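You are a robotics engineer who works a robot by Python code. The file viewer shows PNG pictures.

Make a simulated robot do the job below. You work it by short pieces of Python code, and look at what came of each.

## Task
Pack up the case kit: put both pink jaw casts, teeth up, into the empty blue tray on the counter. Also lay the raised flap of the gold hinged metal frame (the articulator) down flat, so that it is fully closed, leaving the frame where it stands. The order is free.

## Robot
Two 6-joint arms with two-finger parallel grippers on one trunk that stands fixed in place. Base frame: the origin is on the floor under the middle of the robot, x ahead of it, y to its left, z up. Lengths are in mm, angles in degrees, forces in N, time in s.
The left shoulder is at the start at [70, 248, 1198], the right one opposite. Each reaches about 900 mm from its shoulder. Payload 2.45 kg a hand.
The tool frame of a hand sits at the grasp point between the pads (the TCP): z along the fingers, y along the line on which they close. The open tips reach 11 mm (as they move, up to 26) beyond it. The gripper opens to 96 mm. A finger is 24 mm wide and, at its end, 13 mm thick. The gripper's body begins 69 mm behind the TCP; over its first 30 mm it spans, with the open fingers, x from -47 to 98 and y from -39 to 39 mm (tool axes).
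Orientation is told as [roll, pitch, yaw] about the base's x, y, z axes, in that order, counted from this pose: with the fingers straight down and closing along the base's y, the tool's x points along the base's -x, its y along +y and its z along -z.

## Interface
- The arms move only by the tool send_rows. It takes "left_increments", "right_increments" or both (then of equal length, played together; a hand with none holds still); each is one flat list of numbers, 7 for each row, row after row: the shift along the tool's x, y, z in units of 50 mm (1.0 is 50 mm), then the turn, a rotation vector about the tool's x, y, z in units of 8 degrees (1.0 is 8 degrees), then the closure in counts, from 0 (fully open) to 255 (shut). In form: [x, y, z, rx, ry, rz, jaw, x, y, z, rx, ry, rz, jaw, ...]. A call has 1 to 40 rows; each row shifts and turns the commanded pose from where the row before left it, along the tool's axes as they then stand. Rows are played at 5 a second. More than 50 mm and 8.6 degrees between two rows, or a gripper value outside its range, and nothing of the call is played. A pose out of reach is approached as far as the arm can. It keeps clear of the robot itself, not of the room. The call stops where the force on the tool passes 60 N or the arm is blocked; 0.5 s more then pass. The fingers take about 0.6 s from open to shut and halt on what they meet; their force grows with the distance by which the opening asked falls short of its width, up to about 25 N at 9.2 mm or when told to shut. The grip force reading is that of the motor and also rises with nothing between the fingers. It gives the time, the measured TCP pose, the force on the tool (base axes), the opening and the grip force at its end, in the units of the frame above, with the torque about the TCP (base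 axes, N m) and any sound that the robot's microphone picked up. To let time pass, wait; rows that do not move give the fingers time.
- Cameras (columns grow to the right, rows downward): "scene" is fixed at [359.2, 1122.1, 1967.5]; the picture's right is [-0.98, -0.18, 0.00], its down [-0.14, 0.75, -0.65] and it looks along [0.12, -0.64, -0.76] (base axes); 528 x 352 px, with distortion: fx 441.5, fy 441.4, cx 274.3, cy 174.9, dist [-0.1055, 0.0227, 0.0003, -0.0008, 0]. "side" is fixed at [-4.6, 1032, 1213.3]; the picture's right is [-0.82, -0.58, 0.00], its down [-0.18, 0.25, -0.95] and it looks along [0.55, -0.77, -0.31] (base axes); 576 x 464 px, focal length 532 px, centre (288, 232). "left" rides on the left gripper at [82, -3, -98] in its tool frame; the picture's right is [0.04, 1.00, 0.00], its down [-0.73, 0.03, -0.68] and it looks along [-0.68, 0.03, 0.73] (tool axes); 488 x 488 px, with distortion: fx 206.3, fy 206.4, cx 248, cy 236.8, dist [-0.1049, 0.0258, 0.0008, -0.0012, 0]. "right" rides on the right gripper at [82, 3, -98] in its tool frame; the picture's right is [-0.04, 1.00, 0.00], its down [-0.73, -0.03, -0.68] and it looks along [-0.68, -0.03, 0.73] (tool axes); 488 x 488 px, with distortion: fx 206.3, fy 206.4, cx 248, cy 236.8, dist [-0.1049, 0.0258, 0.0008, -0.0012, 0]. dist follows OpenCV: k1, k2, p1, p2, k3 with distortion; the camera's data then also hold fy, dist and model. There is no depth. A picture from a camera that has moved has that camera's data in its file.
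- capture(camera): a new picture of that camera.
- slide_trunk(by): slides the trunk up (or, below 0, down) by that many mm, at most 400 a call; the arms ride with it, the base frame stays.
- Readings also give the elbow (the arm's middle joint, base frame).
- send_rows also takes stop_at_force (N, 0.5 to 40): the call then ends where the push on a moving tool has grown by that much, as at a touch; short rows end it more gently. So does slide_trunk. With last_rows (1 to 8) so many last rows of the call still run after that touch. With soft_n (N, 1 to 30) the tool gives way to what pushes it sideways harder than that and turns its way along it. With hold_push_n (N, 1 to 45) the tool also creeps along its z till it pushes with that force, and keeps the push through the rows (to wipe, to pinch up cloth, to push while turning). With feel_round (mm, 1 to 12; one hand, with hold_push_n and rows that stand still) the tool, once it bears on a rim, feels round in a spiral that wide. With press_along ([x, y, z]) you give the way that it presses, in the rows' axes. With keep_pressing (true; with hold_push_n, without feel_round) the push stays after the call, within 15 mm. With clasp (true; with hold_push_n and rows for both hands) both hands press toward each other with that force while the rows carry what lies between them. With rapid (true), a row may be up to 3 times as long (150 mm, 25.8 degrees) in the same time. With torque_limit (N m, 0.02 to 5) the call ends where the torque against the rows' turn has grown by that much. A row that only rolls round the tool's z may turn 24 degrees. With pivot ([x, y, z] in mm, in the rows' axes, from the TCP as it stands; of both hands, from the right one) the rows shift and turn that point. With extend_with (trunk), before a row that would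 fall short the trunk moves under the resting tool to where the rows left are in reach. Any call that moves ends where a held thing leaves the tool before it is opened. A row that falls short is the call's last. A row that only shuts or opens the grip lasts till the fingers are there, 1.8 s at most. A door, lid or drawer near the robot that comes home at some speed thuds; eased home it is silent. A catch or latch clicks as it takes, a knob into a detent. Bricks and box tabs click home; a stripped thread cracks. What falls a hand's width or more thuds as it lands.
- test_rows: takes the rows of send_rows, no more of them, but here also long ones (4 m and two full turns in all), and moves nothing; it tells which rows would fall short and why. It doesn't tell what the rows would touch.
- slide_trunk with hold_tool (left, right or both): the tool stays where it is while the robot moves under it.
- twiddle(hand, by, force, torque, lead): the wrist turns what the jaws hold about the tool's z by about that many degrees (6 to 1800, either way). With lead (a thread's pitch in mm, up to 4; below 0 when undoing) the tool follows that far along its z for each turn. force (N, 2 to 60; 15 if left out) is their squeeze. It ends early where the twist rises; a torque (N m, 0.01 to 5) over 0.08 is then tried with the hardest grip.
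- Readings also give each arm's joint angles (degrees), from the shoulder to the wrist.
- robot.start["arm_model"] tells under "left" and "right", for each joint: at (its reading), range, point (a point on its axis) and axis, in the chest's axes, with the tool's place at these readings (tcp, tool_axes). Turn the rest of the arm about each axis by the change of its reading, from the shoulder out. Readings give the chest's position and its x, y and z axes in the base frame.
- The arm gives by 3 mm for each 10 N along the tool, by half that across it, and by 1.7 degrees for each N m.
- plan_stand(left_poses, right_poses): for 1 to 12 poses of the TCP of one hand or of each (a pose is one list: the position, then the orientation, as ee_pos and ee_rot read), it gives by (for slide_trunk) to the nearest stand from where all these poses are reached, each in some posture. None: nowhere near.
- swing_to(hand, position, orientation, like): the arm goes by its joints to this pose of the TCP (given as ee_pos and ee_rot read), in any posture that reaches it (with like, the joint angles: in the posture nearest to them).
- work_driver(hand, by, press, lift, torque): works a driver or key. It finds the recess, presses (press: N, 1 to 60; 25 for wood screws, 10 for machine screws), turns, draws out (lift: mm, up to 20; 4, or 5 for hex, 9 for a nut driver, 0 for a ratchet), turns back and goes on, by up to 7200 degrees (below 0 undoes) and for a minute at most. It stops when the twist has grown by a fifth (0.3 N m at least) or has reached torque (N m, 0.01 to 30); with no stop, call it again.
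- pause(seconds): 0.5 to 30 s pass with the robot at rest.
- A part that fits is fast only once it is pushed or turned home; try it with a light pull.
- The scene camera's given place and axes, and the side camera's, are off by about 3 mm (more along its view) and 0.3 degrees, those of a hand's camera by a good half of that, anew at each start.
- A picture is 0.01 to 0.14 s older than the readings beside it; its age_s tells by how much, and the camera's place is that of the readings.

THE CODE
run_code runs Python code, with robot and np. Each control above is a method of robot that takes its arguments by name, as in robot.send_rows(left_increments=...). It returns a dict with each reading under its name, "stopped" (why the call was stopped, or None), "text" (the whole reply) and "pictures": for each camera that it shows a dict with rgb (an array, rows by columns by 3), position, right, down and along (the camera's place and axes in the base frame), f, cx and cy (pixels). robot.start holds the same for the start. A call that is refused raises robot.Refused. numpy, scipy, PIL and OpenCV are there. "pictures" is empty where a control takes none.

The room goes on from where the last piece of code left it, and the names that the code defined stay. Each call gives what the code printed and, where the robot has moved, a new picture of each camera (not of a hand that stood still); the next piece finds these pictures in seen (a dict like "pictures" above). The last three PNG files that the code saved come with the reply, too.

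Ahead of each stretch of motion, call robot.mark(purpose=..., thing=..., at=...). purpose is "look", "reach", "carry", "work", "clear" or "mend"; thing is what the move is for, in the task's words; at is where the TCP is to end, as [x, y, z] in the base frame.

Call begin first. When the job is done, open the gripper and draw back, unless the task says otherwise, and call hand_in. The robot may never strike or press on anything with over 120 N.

Request:
begin()

```text
The code runs in /workdir/runs/start0.
time: 0.0
left_ee_pos: [413.6, 496.4, 1023.5]
left_ee_rot: [0.1, 0.0, 0.0]
left_ft_force: [0.6, -1.1, 1.0]
left_wrist_torque: [-0.01, 0.0, 0.03]
left_finger_gap: 95.9
left_grip_force: 0.0
left_joint angles: [167.8, 66.6, 0.0, 116.0, -74.2, -68.8, 25.6]
left_elbow: [131.3, 594.6, 1336.2]
right_ee_pos: [657.2, 27.0, 1234.7]
right_ee_rot: [-0.1, 0.1, 0.0]
right_ft_force: [0.5, 0.5, 0.6]
right_wrist_torque: [0.02, 0.03, 0.01]
right_finger_gap: 96.0
right_grip_force: 0.2
right_joint angles: [114.1, -23.3, 0.0, 2.4, 9.9, -109.6, 24.8]
right_elbow: [397.6, -100.0, 1309.4]
trunk travel left (down, up): [-683.0, 157.0]
chest position: [3.6, 3.0, 1198.0]
chest axes: [[1.0, 0.0004, -0.0036], [-0.0004, 1.0, -0.0025], [0.0036, 0.0025, 1.0]]
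at 0 s; pictures: scene, right, left, side
```

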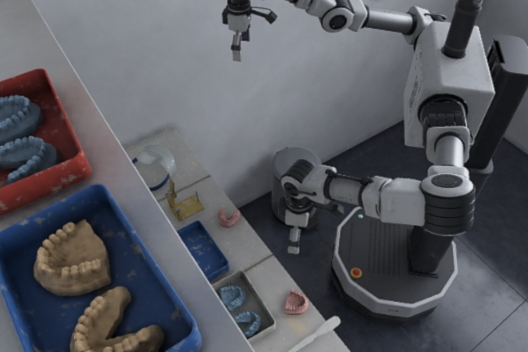

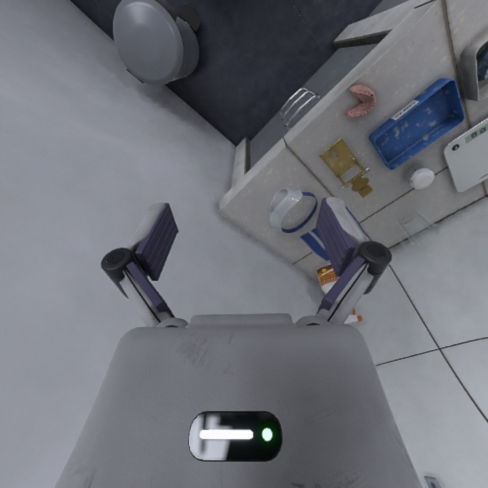

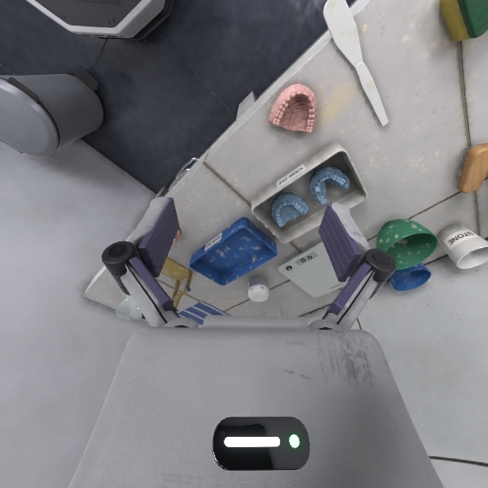

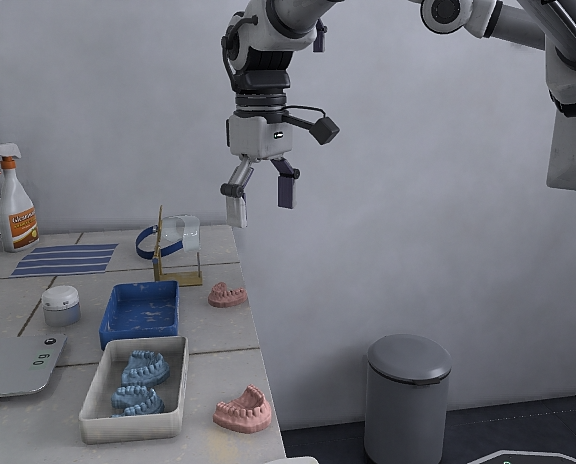

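```python
import numpy as np, cv2
from PIL import Image
P=robot.start['pictures']
print(robot.start.keys())
for k,v in P.items():
    print(k,{a:b for a,b in v.items() if a!='rgb'})
print(robot.start['arm_model'])
def crop(pic,box,s,name):
    im=Image.fromarray(pic['rgb']).crop(box)
    im=im.resize((im.width*s,im.height*s),Image.BICUBIC); im.save(name)
crop(P['side'],(80,180,300,460),4,'a.png')
crop(P['scene'],(130,140,350,350),5,'b.png')
crop(P['right'],(290,60,488,230),5,'c.png')
```

```text
dict_keys(['stopped', 'text', 'time', 'left_ee_pos', 'left_ee_rot', 'left_ft_force', 'left_wrist_torque', 'left_finger_gap', 'left_grip_force', 'left_joint angles', 'left_elbow', 'right_ee_pos', 'right_ee_rot', 'right_ft_force', 'right_wrist_torque', 'right_finger_gap', 'right_grip_force', 'right_joint angles', 'right_elbow', 'trunk travel left (down, up)', 'chest position', 'chest axes', 'pictures', 'arm_model'])
scene {'position': array([ 359.2, 1122.1, 1967.5]), 'right': array([-0.9837, -0.1801,  0.    ]), 'down': array([-0.1365,  0.7455, -0.6524]), 'along': array([ 0.1175, -0.6417, -0.7579]), 'f': 441.5, 'cx': 274.3, 'cy': 174.9, 'fy': 441.4, 'dist': array([-0.1055,  0.0227,  0.0003, -0.0008,  0.    ]), 'model': 'radial', 'age_s': 0.09}
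right {'position': array([ 575.3,   31. , 1334.2]), 'right': array([ 3.990e-02,  9.992e-01, -7.000e-04]), 'down': array([ 0.7354, -0.029 ,  0.677 ]), 'along': array([ 0.6765, -0.0276, -0.736 ]), 'f': 206.3, 'cx': 248.0, 'cy': 236.8, 'fy': 206.4, 'dist': array([-0.1049,  0.0258,  0.0008, -0.0012,  0.    ]), 'model': 'radial', 'age_s': 0.047}
left {'position': array([ 331.9,  492.7, 1123.4]), 'right': array([-0.0393,  0.9992, -0.0014]), 'down': array([0.7339, 0.0298, 0.6786]), 'along': array([ 0.678 ,  0.0257, -0.7346]), 'f': 206.3, 'cx': 248.0, 'cy': 236.8, 'fy': 206.4, 'dist': array([-0.1049,  0.0258,  0.0008, -0.0012,  0.    ]), 'model': 'radial', 'age_s': 0.02}
side {'position': array([  -4.6, 1032. , 1213.3]), 'right': array([-0.8153, -0.5791,  0.    ]), 'down': array([-0.1805,  0.2542, -0.9502]), 'along': array([ 0.5502, -0.7746, -0.3118]), 'f': 532.1, 'cx': 288.0, 'cy': 232.0, 'age_s': 0.065}
{'left': {'at': [167.83, 66.58, 0.0, 116.01, -74.21, -68.79, 25.62], 'range': [[-66.0, 170.0], [-23.0, 147.0], [0.0, 0.0], [2.0, 144.0], [-164.0, 164.0], [-115.0, 115.0], [-172.0, 172.0]], 'point': [[65.7, 172.9, 0.9], [65.7, 245.2, 1.1], [74.9, 348.5, 45.2], [126.9, 589.7, 141.7], [226.5, 575.2, 114.1], [404.9, 490.3, 38.4], [405.3, 490.5, -16.6]], 'axis': [[0.0, -1.0, -0.0025], [-0.9783, -0.0005, 0.2073], [0.0, 0.0, 0.0], [-0.1902, 0.3998, -0.8967], [-0.8431, 0.4015, 0.3579], [-0.4323, -0.9017, -0.0068], [-0.0067, -0.0043, 1.0]], 'slides': [False, False, False, False, False, False, False], 'tcp': [406.3, 491.2, -168.2], 'tool_axes': [[-1.0, -0.0001, -0.0067], [-0.0001, 1.0, 0.0043], [0.0067, 0.0043, -1.0]]}, 'right': {'at': [114.14, -23.31, 0.0, 2.37, 9.92, -109.58, 24.82], 'range': [[-66.0, 170.0], [-23.0, 147.0], [0.0, 0.0], [2.0, 144.0], [-164.0, 164.0], [-115.0, 115.0], [-172.0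, 172.0]], 'point': [[65.7, -178.9, 0.0], [65.7, -251.3, -0.1], [160.0, -206.8, 42.7], [392.9, -102.9, 114.3], [466.1, -63.1, 177.0], [646.6, 20.3, 249.3], [647.0, 20.5, 194.3]], 'axis': [[0.0, -1.0, -0.0025], [0.4123, 0.0023, -0.911], [0.0, 0.0, 0.0], [-0.3605, 0.9188, -0.1608], [0.853, 0.3944, 0.3417], [0.4201, -0.9075, -0.0011], [0.0058, 0.0039, -1.0]], 'slides': [False, False, False, False, False, False, False], 'tcp': [647.8, 21.1, 42.7], 'tool_axes': [[-1.0, -0.0003, -0.0058], [-0.0003, 1.0, 0.0039], [0.0058, 0.0039, -1.0]]}}
at 0 s; pictures: a.png, b.png, c.png
```

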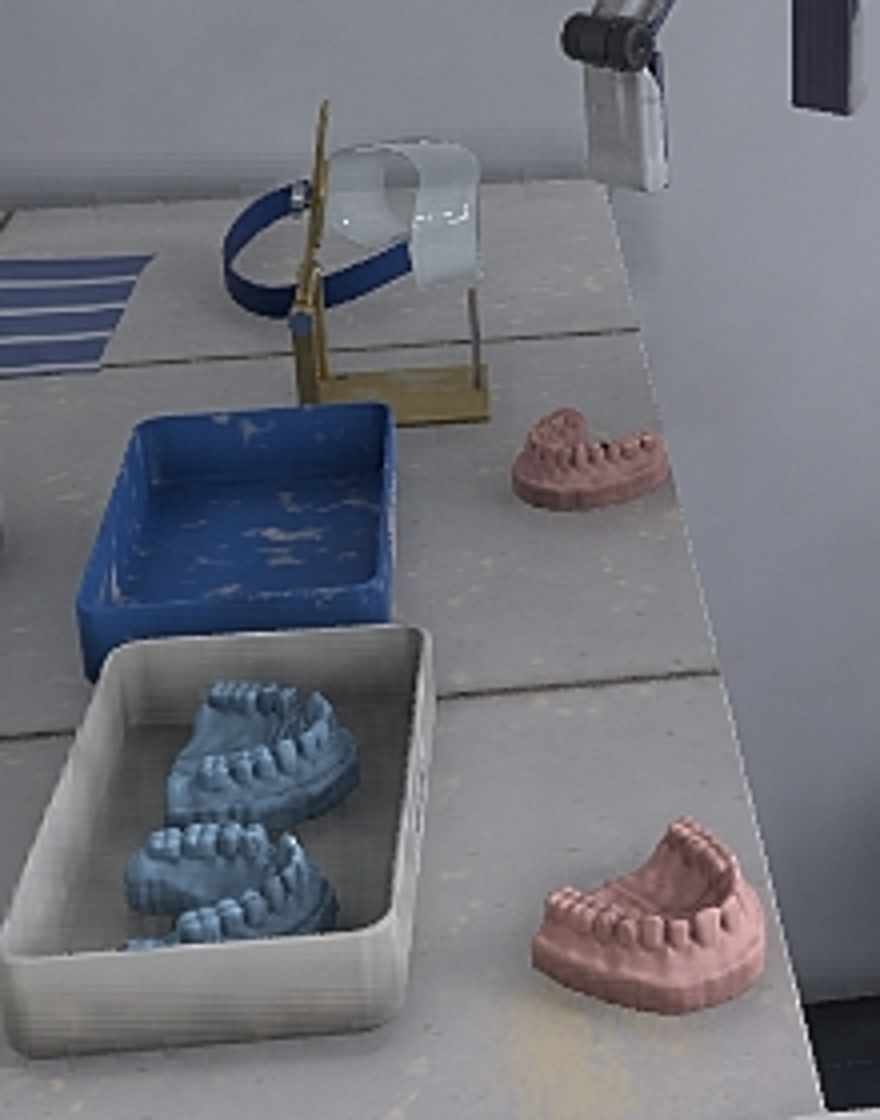

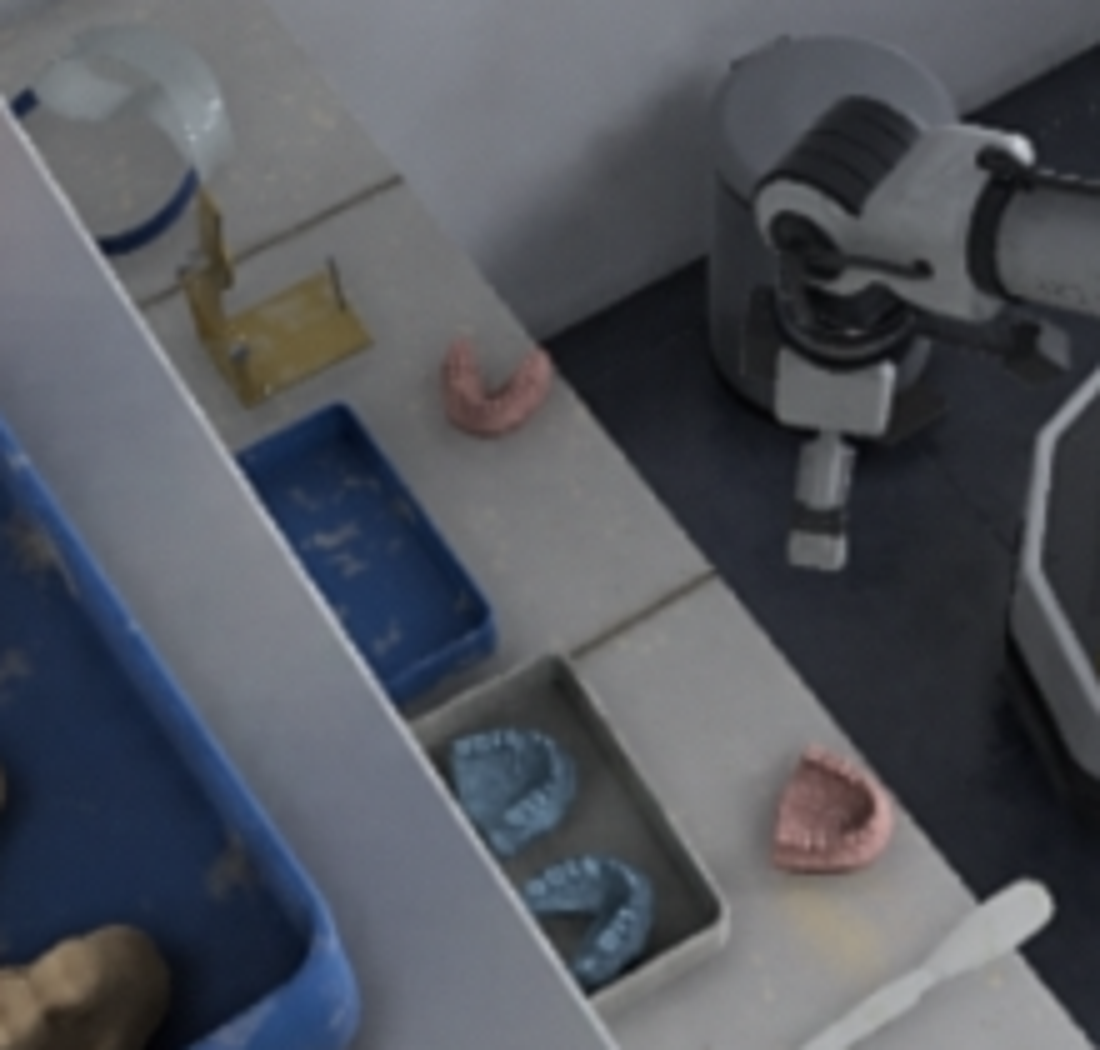

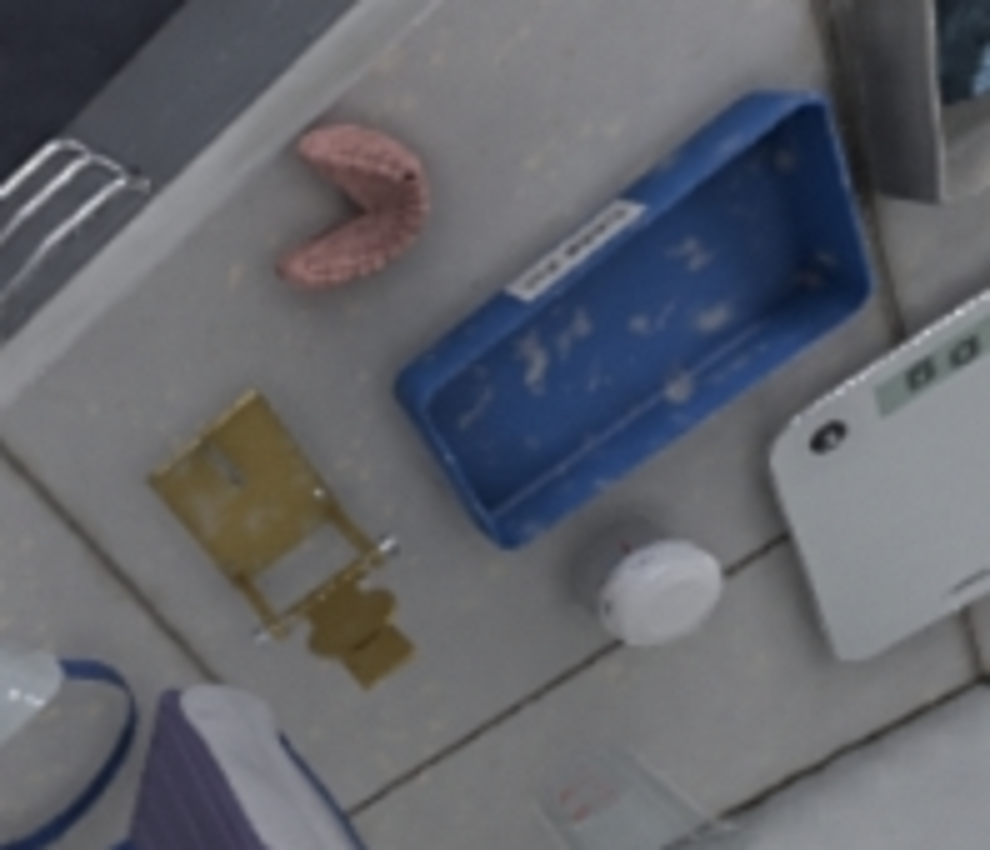

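```python
from scipy.spatial.transform import Rotation as Rot
from scipy.optimize import least_squares
from PIL import ImageDraw
def Kd(p):
    K=np.array([[p['f'],0,p['cx']],[0,p.get('fy',p['f']),p['cy']],[0,0,1.]])
    return K,np.array(p.get('dist',np.zeros(5)),float)
def Rc(p): return np.array([p['right'],p['down'],p['along']])
def ray(p,uv):
    K,d=Kd(p)
    n=cv2.undistortPointsIter(np.array([[uv]],float),K,d,None,None,(3,100,1e-9))[0,0]
    v=Rc(p).T@np.array([n[0],n[1],1]); return np.array(p['position']),v/np.linalg.norm(v)
def proj(p,X):
    K,d=Kd(p); X=np.atleast_2d(np.array(X,float))
    c=(X-p['position'])@Rc(p).T
    return cv2.projectPoints(c,np.zeros(3),np.zeros(3),K,d)[0][:,0]
def onz(p,uv,z):
    o,v=ray(p,uv); return o+v*(z-o[2])/v[2]
def tri(*obs):
    A=np.zeros((3,3));b=np.zeros(3)
    for p,uv in obs:
        o,v=ray(p,uv);M=np.eye(3)-np.outer(v,v);A+=M;b+=M@o
    X=np.linalg.solve(A,b)
    return X.round(1),[ (proj(p,X)[0]-uv).round(1).tolist() for p,uv in obs]
def gcrop(pic,box,s,name,step=10,pts=None,gain=1):
    a=np.clip(pic['rgb'].astype(float)*gain,0,255).astype(np.uint8)
    im=Image.fromarray(a).crop(box)
    im=im.resize((im.width*s,im.height*s),Image.BICUBIC)
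    d=ImageDraw.Draw(im)
    for x in range((box[0]//step+1)*step,box[2],step):
        X=(x-box[0]+.5)*s; d.line([(X,0),(X,8)],fill='yellow'); d.text((X-8,10),str(x),fill='yellow')
        for y in range((box[1]//step+1)*step,box[3],step):
            Y=(y-box[1]+.5)*s; d.ellipse([X-1,Y-1,X+1,Y+1],fill='yellow')
    for y in range((box[1]//step+1)*step,box[3],step):
        Y=(y-box[1]+.5)*s; d.line([(0,Y),(8,Y)],fill='yellow'); d.text((10,Y-5),str(y),fill='yellow')
    if pts is not None:
        for u,v in proj(pic,pts):
            X=(u-box[0]+.5)*s;Y=(v-box[1]+.5)*s; d.ellipse([X-2,Y-2,X+2,Y+2],fill='red')
    im.save(name)
def cc(box,s,x,y): return (box[0]+x/s-.5,box[1]+y/s-.5)
A=lambda x,y:(P['side'],cc((80,180),4,x,y))
B=lambda x,y:(P['scene'],cc((130,140),5,x,y))
C=lambda x,y:(P['right'],cc((290,60),5,x,y))
print('grout edge1',tri(A(718,673),B(717,573)))
print('grout edge2',tri(A(638,329),B(400,177),C(0,443)))
print('art base near-front corner',tri(A(489,395),B(371,340),C(255,393)))
print('art base far-front corner',tri(A(487,366),B(325,272),C(152,481)))
print('pin top',tri(A(472,289),B(331,259),C(238,482)))
print('hinge knob near',tri(A(300,322),B(238,352),C(390,545)))
print('flap top',tri(A(325,101),B(203,190),C(390,668)))
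gcrop(P['left'],(150,60,390,320),4,'a.png',20)
gcrop(P['side'],(140,195,260,315),9,'b.png')
gcrop(P['right'],(310,125,390,205),13,'c.png')
```

```text
grout edge1 (array([492.8, 416.3, 748.9]), [[-0.1, 0.1], [0.0, -0.0]])
grout edge2 (array([777.5, 137. , 752.2]), [[-1.1, -0.6], [0.4, 0.4], [-0.6, -0.2]])
art base near-front corner (array([755.3, 280.1, 757.9]), [[0.5, 2.4], [0.9, -1.2], [1.1, 1.9]])
art base far-front corner (array([805.5, 230.2, 751. ]), [[0.5, 0.2], [0.6, 0.3], [0.1, 1.2]])
pin top (array([784.6, 258.5, 808.4]), [[0.8, 1.2], [0.5, -0.3], [0.6, 1.5]])
hinge knob near (array([818.7, 349.8, 812.4]), [[0.7, 0.3], [0.7, 0.5], [0.1, 1.5]])
flap top (array([835.4, 306.8, 918.9]), [[0.9, 0.4], [1.4, 1.0], [-0.0, 2.9]])
at 0 s; pictures: a.png, b.png, c.png
```

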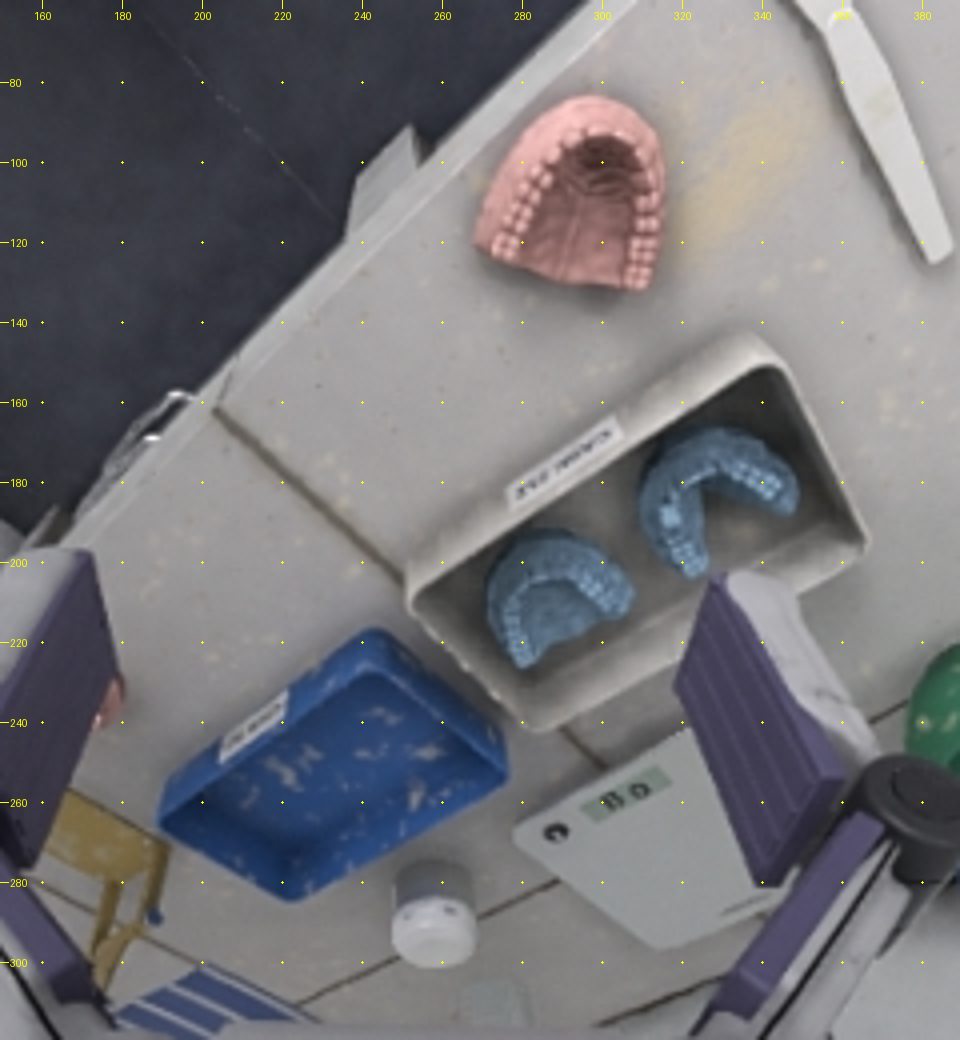

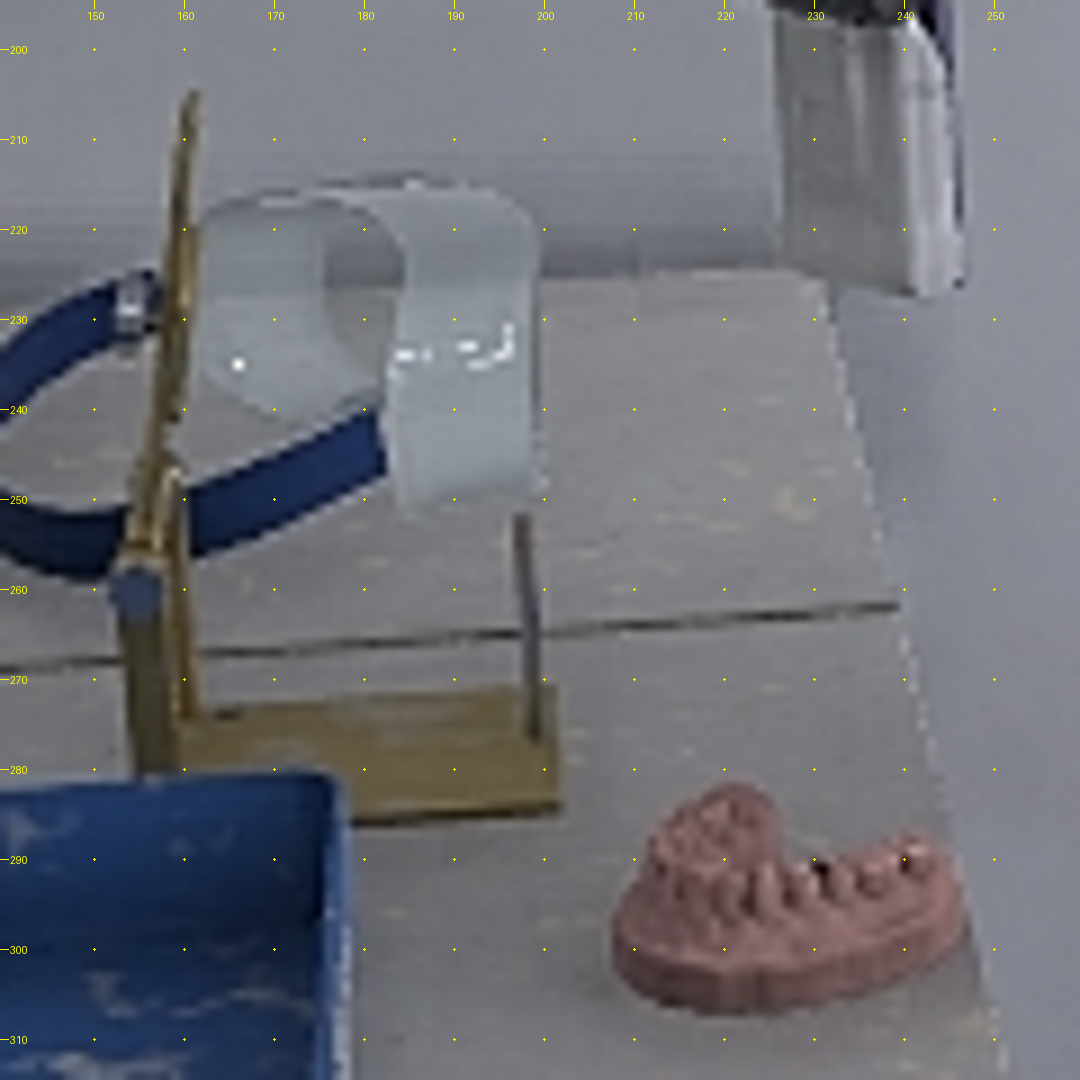

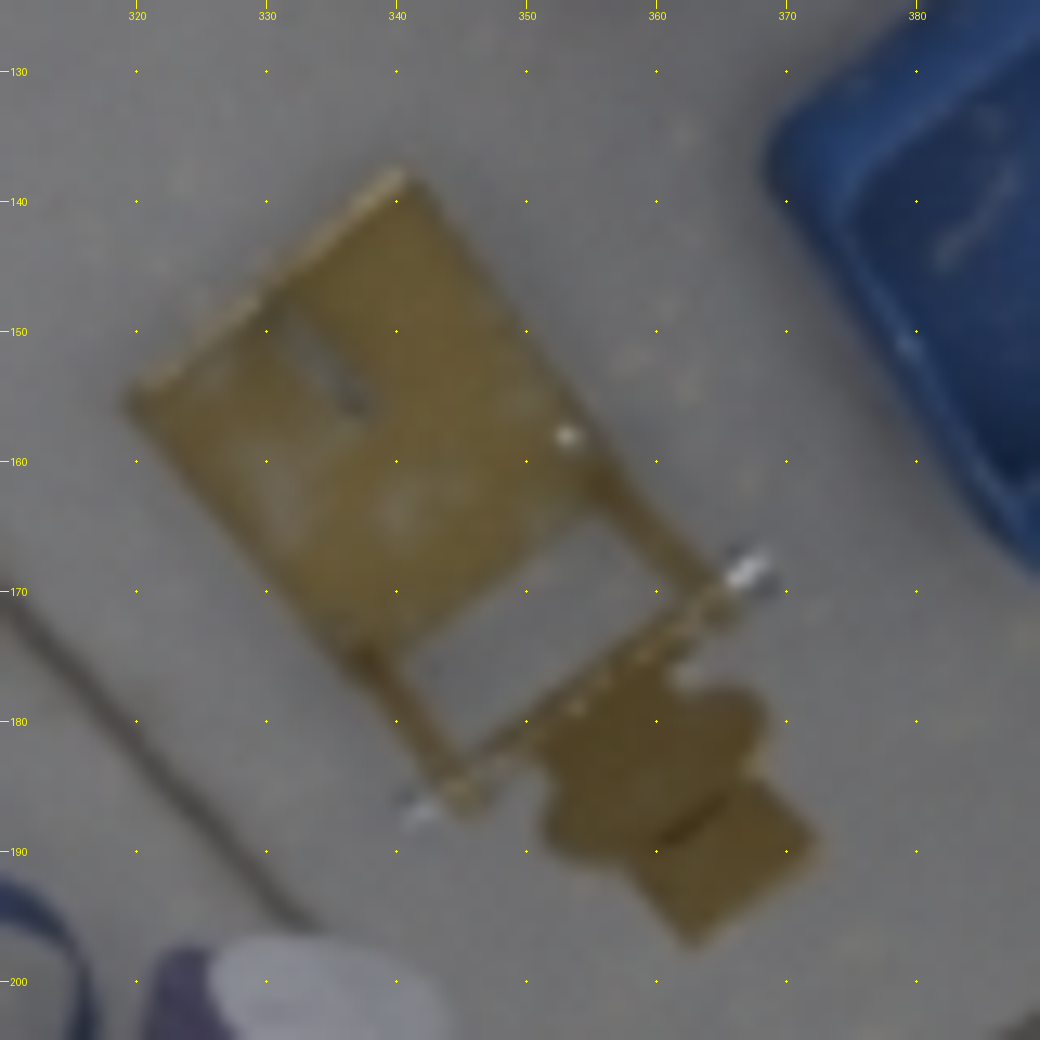

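```python
def ortho(p,z,x0,x1,y0,y1,s=3,step=20,gain=1.2):
    # picture: x up, y to the left
    xs=np.arange(x1,x0,-1/s); ys=np.arange(y1,y0,-1/s)
    Xg,Yg=np.meshgrid(xs,ys,indexing='ij')
    uv=proj(p,np.c_[Xg.ravel(),Yg.ravel(),np.full(Xg.size,z)]).reshape(*Xg.shape,2).astype(np.float32)
    a=cv2.remap(p['rgb'],uv[...,0],uv[...,1],cv2.INTER_CUBIC)
    im=Image.fromarray(np.clip(a*gain,0,255).astype(np.uint8)); d=ImageDraw.Draw(im)
    for x in range(int(x0//step+1)*step,int(x1),step):
        d.text((0,(x1-x)*s-5),str(x),fill='yellow')
        for y in range(int(y0//step+1)*step,int(y1),step):
            X=(y1-y)*s;Y=(x1-x)*s; d.ellipse([X-1,Y-1,X+1,Y+1],fill='yellow')
    for y in range(int(y0//step+1)*step,int(y1),step): d.text(((y1-y)*s-8,0),str(y),fill='yellow')
    return im
def hcat(ims,name):
    W=sum(i.width for i in ims);H=max(i.height for i in ims)
    o=Image.new('RGB',(W,H));x=0
    for i in ims: o.paste(i,(x,0));x+=i.width
    o.save(name)
L=lambda x,y:(P['left'],cc((150,60),4,x,y))
print('grout edge1',tri(A(718,673),B(717,573),L(214,409)))
print('upper molar R',tri(A(682,826),B(817,757),L(505,248)))
print('upper molar L',tri(A(562,895),B(785,833),L(640,280)))
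print('upper incisor',tri(A(715,910),B(872,815),L(601,133)))
print('tray c1',tri(A(383,588),B(490,615),C(822,102),L(378,670)))
print('tray c2',tri(A(388,405),B(340,404),C(425,402),L(163,822)))
print('tray c3',tri(A(140,420),C(505,546),L(290,899)))
print('tray c4',tri(A(82,607),C(870,297),L(508,774)))
hcat([ortho(P[k],760,300,420,530,650,4) for k in ('left','scene','side')],'a.png')
hcat([ortho(P[k],760,600,720,230,350,4) for k in ('right','scene','side')],'b.png')
hcat([ortho(P[k],785,580,840,300,560,2) for k in ('left','right','side')],'c.png')
```

```text
grout edge1 (array([492.4, 414.5, 747.1]), [[0.7, 0.7], [0.2, -0.2], [0.6, 1.1]])
upper molar R (array([409.7, 540.1, 774. ]), [[0.3, 1.2], [0.2, -0.7], [0.9, 0.8]])
upper molar L (array([418.6, 593.4, 775.1]), [[-0.3, 0.2], [0.6, 0.2], [-0.5, 1.1]])
upper incisor (array([370.6, 570.5, 773.9]), [[0.4, 1.5], [1.0, -0.6], [0.6, 2.9]])
tray c1 (array([613.9, 493.8, 787.8]), [[-2.4, -1.3], [1.3, 0.6], [-1.3, 0.4], [-0.5, 0.0]])
tray c2 (array([749.3, 358.8, 785.8]), [[-0.3, 0.5], [1.1, 0.3], [-0.1, 1.4], [-0.3, 0.2]])
tray c3 (array([831.8, 439.2, 784.6]), [[2.4, 0.9], [0.4, 1.4], [0.6, -0.1]])
tray c4 (array([693.8, 576.1, 786.7]), [[1.3, 0.7], [-0.0, 0.6], [0.4, 0.3]])
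at 0 s; pictures: a.png, b.png, c.png
```

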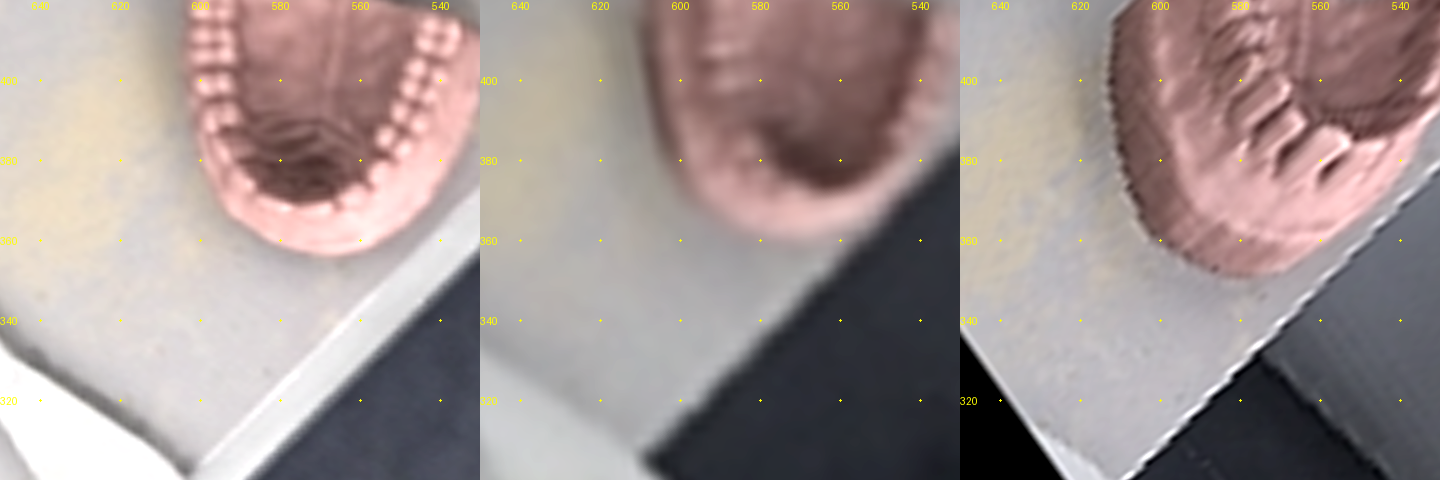

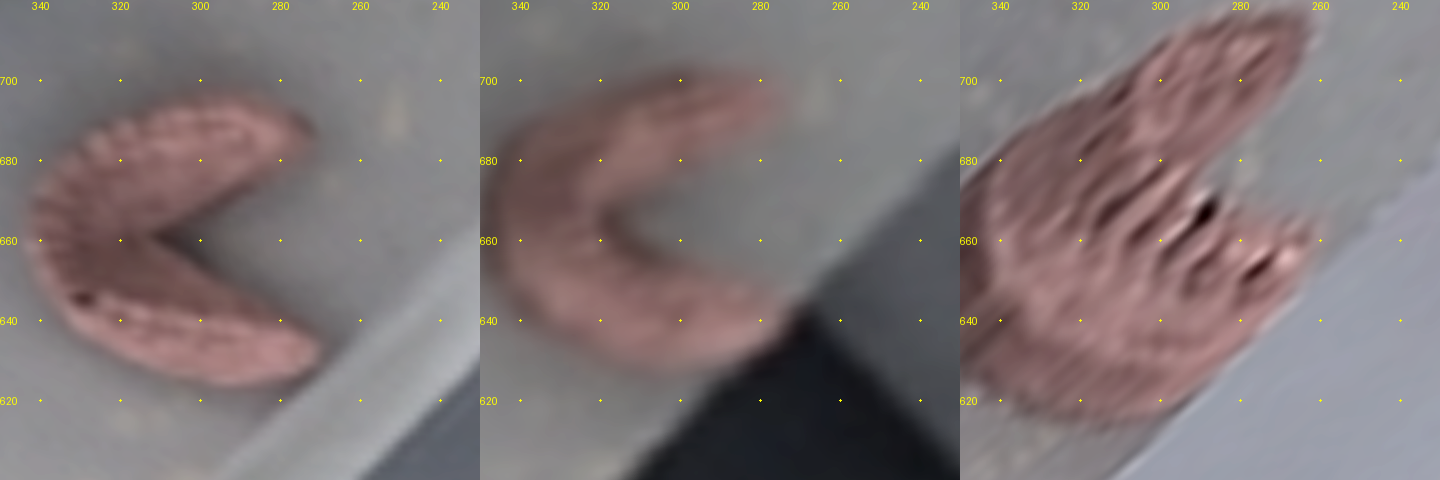

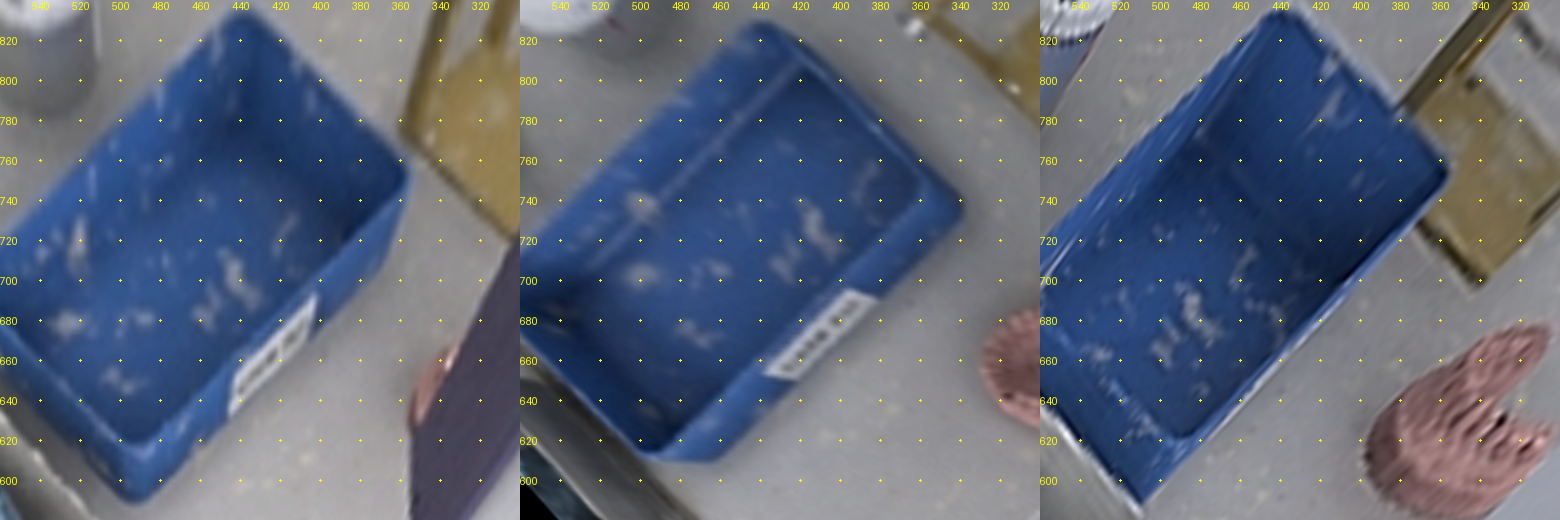

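```python
def avg(cam,n=4):
    ps=[robot.capture(camera=cam)['pictures'][cam] for _ in range(n)]
    p=dict(ps[0]); p['rgb']=np.mean([q['rgb'] for q in ps],0).astype(np.uint8); return p
P0={k:avg(k) for k in P}
def rrect(c,yaw,Lx,W,r,z,n=12):
    pts=[]
    for sx,sy,a0 in((1,1,0),(-1,1,90),(-1,-1,180),(1,-1,270)):
        for a in np.radians(np.linspace(a0,a0+90,4)):
            pts.append([sx*(Lx/2-r)+r*np.cos(a),sy*(W/2-r)+r*np.sin(a)])
    for t in np.linspace(-1,1,n):
        pts+= [[t*(Lx/2-r),W/2],[t*(Lx/2-r),-W/2],[Lx/2,t*(W/2-r)],[-Lx/2,t*(W/2-r)]]
    pts=np.array(pts);a=np.radians(yaw);R=np.array([[np.cos(a),-np.sin(a)],[np.sin(a),np.cos(a)]])
    return np.c_[pts@R.T+c,np.full(len(pts),z)]
T=rrect([722,467],-45,198,120,10,786)
gcrop(P0['side'],(90,270,200,360),9,'a.png',pts=T,gain=1.6)
gcrop(P0['left'],(180,205,290,295),9,'b.png',pts=T,gain=1.4)
gcrop(P0['right'],(360,70,475,180),9,'c.png',pts=T,gain=1.6)
print(robot.plan_stand(left_poses=[[393,568,770,0,0,-9],[690,499,772,0,0,-45],[665,308,770,0,0,-92]]))
print(robot.plan_stand(left_poses=[[749,440,772,0,-12,45],[690,499,772,0,0,135],[665,308,770,0,0,88],[850,320,915,0,-35,45]]))
```

```text
{'stopped': None, 'text': 'by: None', 'by': None, 'pictures': {}}
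{'stopped': None, 'text': 'by: None', 'by': None, 'pictures': {}}
at 0 s; pictures: scene, side, a.png, b.png, c.png
```

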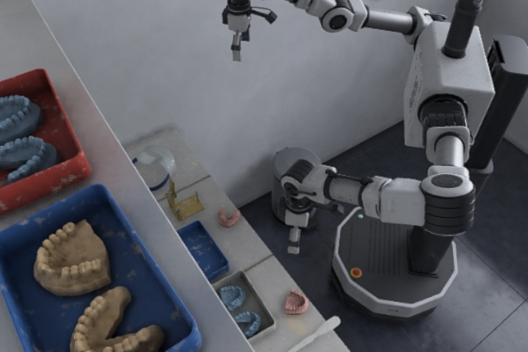

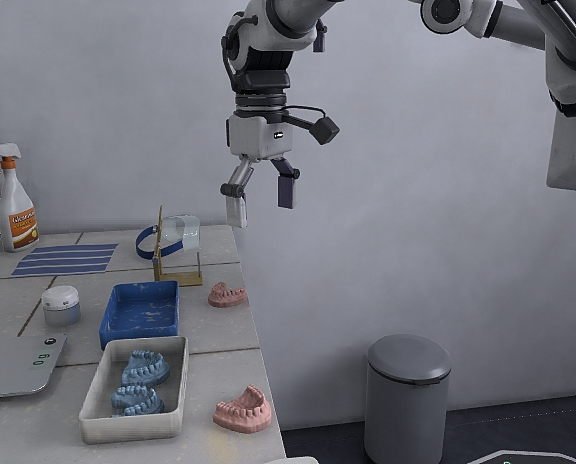

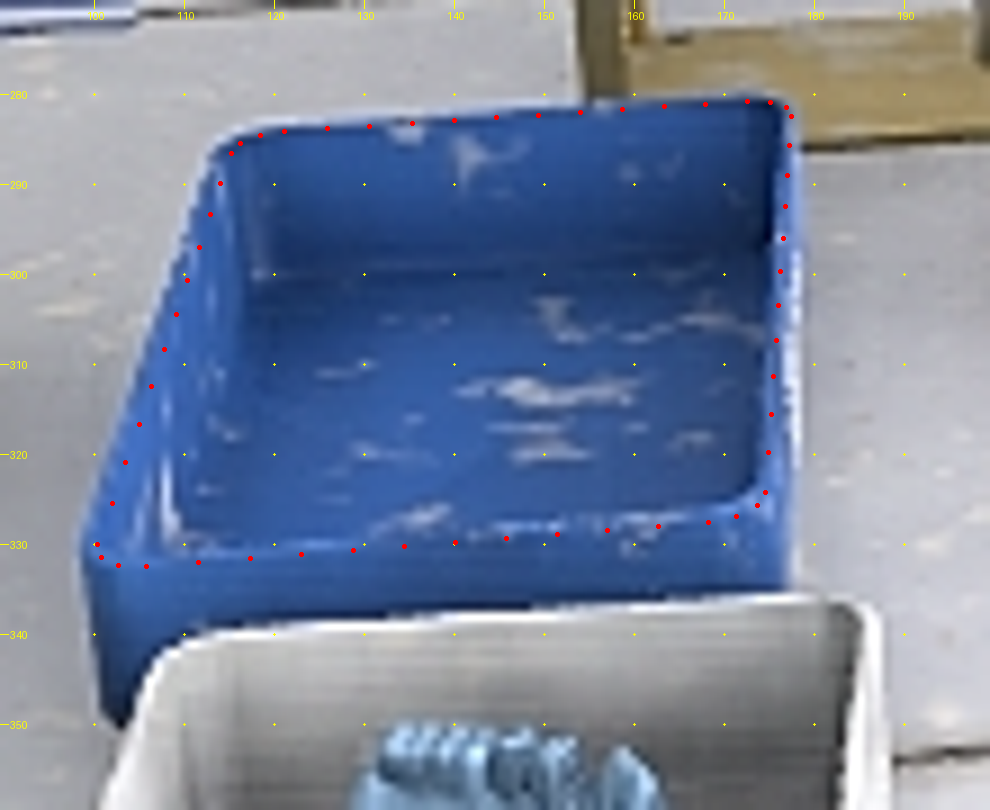

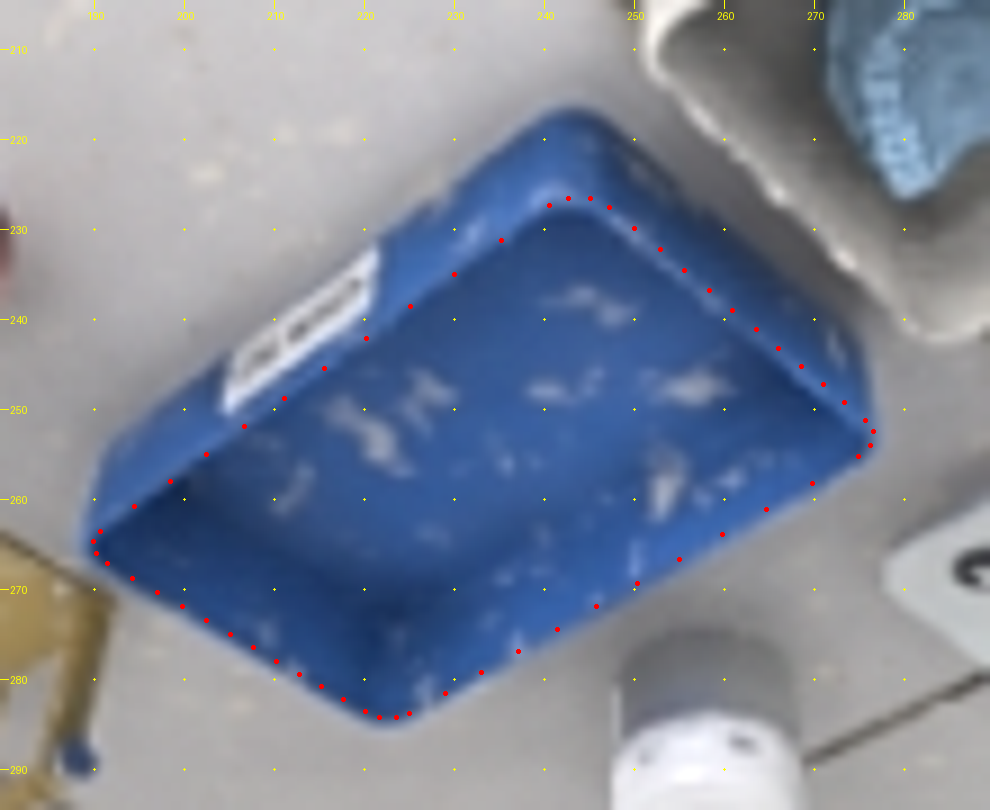

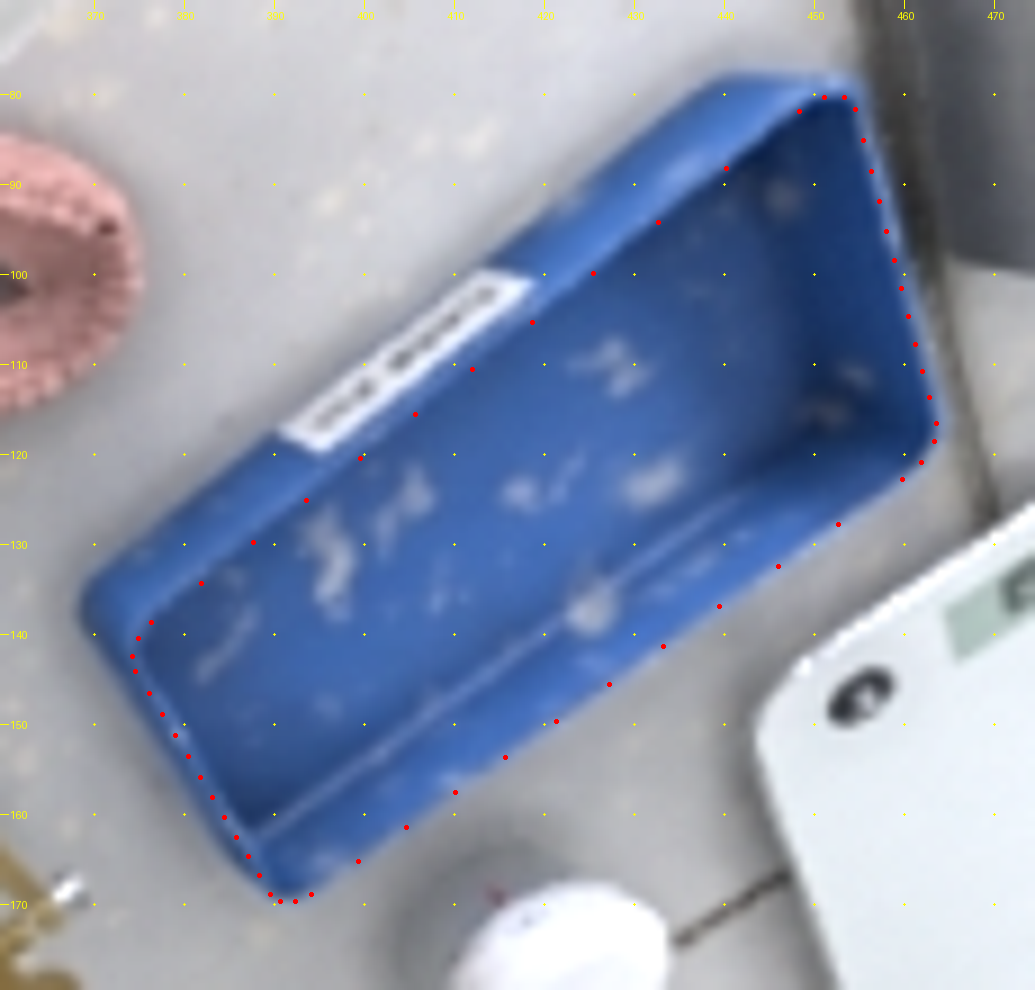

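```python
R0=np.diag([-1.,1,-1])
def rpy2R(r): return Rot.from_euler('xyz',r,degrees=True).as_matrix()@R0
def R2rpy(R): return Rot.from_matrix(R@R0).as_euler('xyz',degrees=True)
AM=robot.start['arm_model']['left']
def fk(q,chest,axes=robot.start['chest axes'],full=False):
    R=np.eye(3);t=np.zeros(3);pts=[]
    for i in range(7):
        a=np.array(AM['axis'][i]);p=np.array(AM['point'][i]); pts.append(R@p+t)
        if np.linalg.norm(a)<.5: continue
        Ri=Rot.from_rotvec(a/np.linalg.norm(a)*np.radians(q[i]-AM['at'][i])).as_matrix()
        t=t+R@(p-Ri@p);R=R@Ri
    Cx=np.array(axes).T
    out=(Cx@(R@np.array(AM['tcp'])+t)+chest, Cx@R@np.array(AM['tool_axes']).T)
    return out+([Cx@p+chest for p in pts],) if full else out
idx=[0,1,3,4,5,6];rng=np.array(AM['range'])
def ik(pos,R,chest,q0):
    def f(x):
        q=np.zeros(7);q[idx]=x;p,Rr=fk(q,chest)
        return np.r_[p-pos,200*Rot.from_matrix(Rr@R.T).as_rotvec()]
    s=least_squares(f,np.clip(np.array(q0)[idx],rng[idx,0]+.01,rng[idx,1]-.01),bounds=(rng[idx,0],rng[idx,1]))
    q=np.zeros(7);q[idx]=s.x;return q,np.linalg.norm(s.fun)
ch=np.array(robot.start['chest position']);q0=robot.start['left_joint angles']
print(fk(q0,ch))
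poses=[[393,568,770,0,0,-9],[690,499,772,0,0,-45],[690,499,772,0,0,135],[665,308,770,0,0,-92],[665,308,770,0,0,88],[749,440,772,0,-12,45],[749,440,772,0,-15,45],[749,440,772,0,-12,0],[850,320,915,0,-35,45],[785,258,840,0,-35,45]]
for ps in poses:
    print(ps,robot.plan_stand(left_poses=[ps])['by'])
    for dz in(0,-100,-200,-300):
        q,e=ik(np.array(ps[:3]),rpy2R(ps[3:]),ch+[0,0,dz],q0);print('   ',dz,q.round(0),round(e,1),fk(q,ch+[0,0,dz],full=True)[2][3].round(0))
```

```text
(array([ 408.98030157,  493.94791846, 1026.86331005]), array([[-1.00002599e+00, -4.27892058e-04,  2.41607280e-03],
       [-4.62264916e-04,  1.00001135e+00,  1.42432735e-03],
       [-2.41727497e-03,  1.42248254e-03, -1.00003736e+00]]))
[393, 568, 770, 0, 0, -9] 0.0
    0 [117.  59.   0.  96. -72. -24.   5.] 0.0 [ 254.  572. 1257.]
    -100 [149.  78.   0. 105. -88. -57.   8.] 0.0 [ 135.  616. 1146.]
    -200 [170.  84.   0. 106. -86. -81.   7.] 11.2 [ 107.  622. 1035.]
    -300 [170.  67.   0. 102. -69. -81.   2.] 25.8 [ 125.  594. 1038.]
[690, 499, 772, 0, 0, -45] None
    0 [ 75.  21.   0.  10.   6. -64. -68.] 10.5 [ 401.  382. 1079.]
    -100 [ 94.  22.   0.  30.  -2. -64. -67.] 0.0 [ 418.  391. 1090.]
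    -200 [107.  23.   0.  38.  -7. -68. -64.] 0.0 [ 409.  396. 1069.]
    -300 [114.  23.   0.  35.  -9. -78. -64.] 0.0 [ 398.  393. 1014.]
[690, 499, 772, 0, 0, 135] None
    0 [ 75.  21.   0.  10.   6. -64. 112.] 10.6 [ 401.  382. 1079.]
    -100 [ 94.  22.   0.  30.  -2. -64. 113.] 0.0 [ 418.  391. 1089.]
    -200 [107.  23.   0.  38.  -7. -68. 116.] 0.0 [ 409.  396. 1069.]
    -300 [114.  23.   0.  35.  -9. -78. 116.] 0.0 [ 398.  393. 1013.]
[665, 308, 770, 0, 0, -92] -200.0
    0 [  96.    9.    0.   61. -164.   32.   65.] 35.8 [ 441.  309. 1208.]
    -100 [ 110.   11.    0.   72. -164.   34.   65.] 47.1 [ 427.  319. 1194.]
    -200 [120.   7.   0.  70.  -4. -49. -95.] 0.0 [ 409.  292. 1156.]
    -300 [128.   7.   0.  69.  -5. -60. -95.] 0.0 [ 381.  291. 1106.]
[665, 308, 770, 0, 0, 88] -200.0
    0 [ 95.   6.   0.  55.  -1. -39.  83.] 0.0 [ 444.  287. 1197.]
    -100 [108.   6.   0.  66.  -3. -42.  84.] 0.0 [ 433.  291. 1186.]
    -200 [120.   7.   0.  70.  -4. -49.  85.] 0.0 [ 409.  292. 1156.]
    -300 [128.   7.   0.  68.  -5. -60.  85.] 0.0 [ 381.  291. 1106.]
[749, 440, 772, 0, -12, 45] None
    0 [ 75.  13.   0.  10.  -4. -53.  34.] 11.8 [ 416.  335. 1076.]
    -100 [ 93.  14.   0.  29.  -9. -53.  35.] 0.0 [ 435.  340. 1085.]
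    -200 [106.  15.   0.  38. -12. -57.  36.] 0.0 [ 428.  343. 1067.]
    -300 [113.  14.   0.  36. -13. -67.  35.] 0.0 [ 416.  342. 1014.]
[749, 440, 772, 0, -15, 45] None
    0 [ 75.  13.   0.  10.  -6. -52.  36.] 6.1 [ 416.  331. 1075.]
    -100 [ 96.  14.   0.  36. -12. -47.  39.] 0.0 [ 435.  338. 1104.]
    -200 [108.  14.   0.  44. -15. -52.  39.] 0.0 [ 425.  341. 1082.]
    -300 [116.  14.   0.  42. -16. -61.  38.] 0.0 [ 410.  340. 1030.]
[749, 440, 772, 0, -12, 0] None
    0 [  72.   17.    0.    5. -164.   55.  156.] 19.3 [ 402.  360. 1060.]
    -100 [ 95.  17.   0.  33.   3. -50. -19.] 0.0 [ 430.  358. 1096.]
    -200 [107.  18.   0.  41.  -2. -54. -16.] 0.0 [ 420.  362. 1075.]
    -300 [115.  17.   0.  39.  -4. -64. -15.] 0.0 [ 407.  361. 1022.]
[850, 320, 915, 0, -35, 45] None
    0 [ 85.  -1.   0.  10. -31. -51.  60.] 12.5 [ 441.  243. 1135.]
    -100 [ 93.  -1.   0.  10. -28. -59.  55.] 5.4 [ 446.  242. 1090.]
    -200 [102.  -1.   0.  10. -26. -66.  51.] 8.9 [ 444.  242. 1043.]
    -300 [109.  -1.   0.  10. -25. -70.  47.] 22.2 [434. 243. 994.]
[785, 258, 840, 0, -35, 45] -200.0
    0 [ 93.  -7.   0.  42. -48. -37.  87.] 0.0 [ 443.  204. 1184.]
    -100 [106.  -7.   0.  53. -43. -38.  84.] 0.0 [ 436.  201. 1173.]
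    -200 [116.  -7.   0.  56. -36. -43.  75.] 0.0 [ 417.  200. 1137.]
    -300 [123.  -7.   0.  52. -29. -52.  66.] 0.0 [ 397.  201. 1078.]
at 0 s; pictures: scene, side
```

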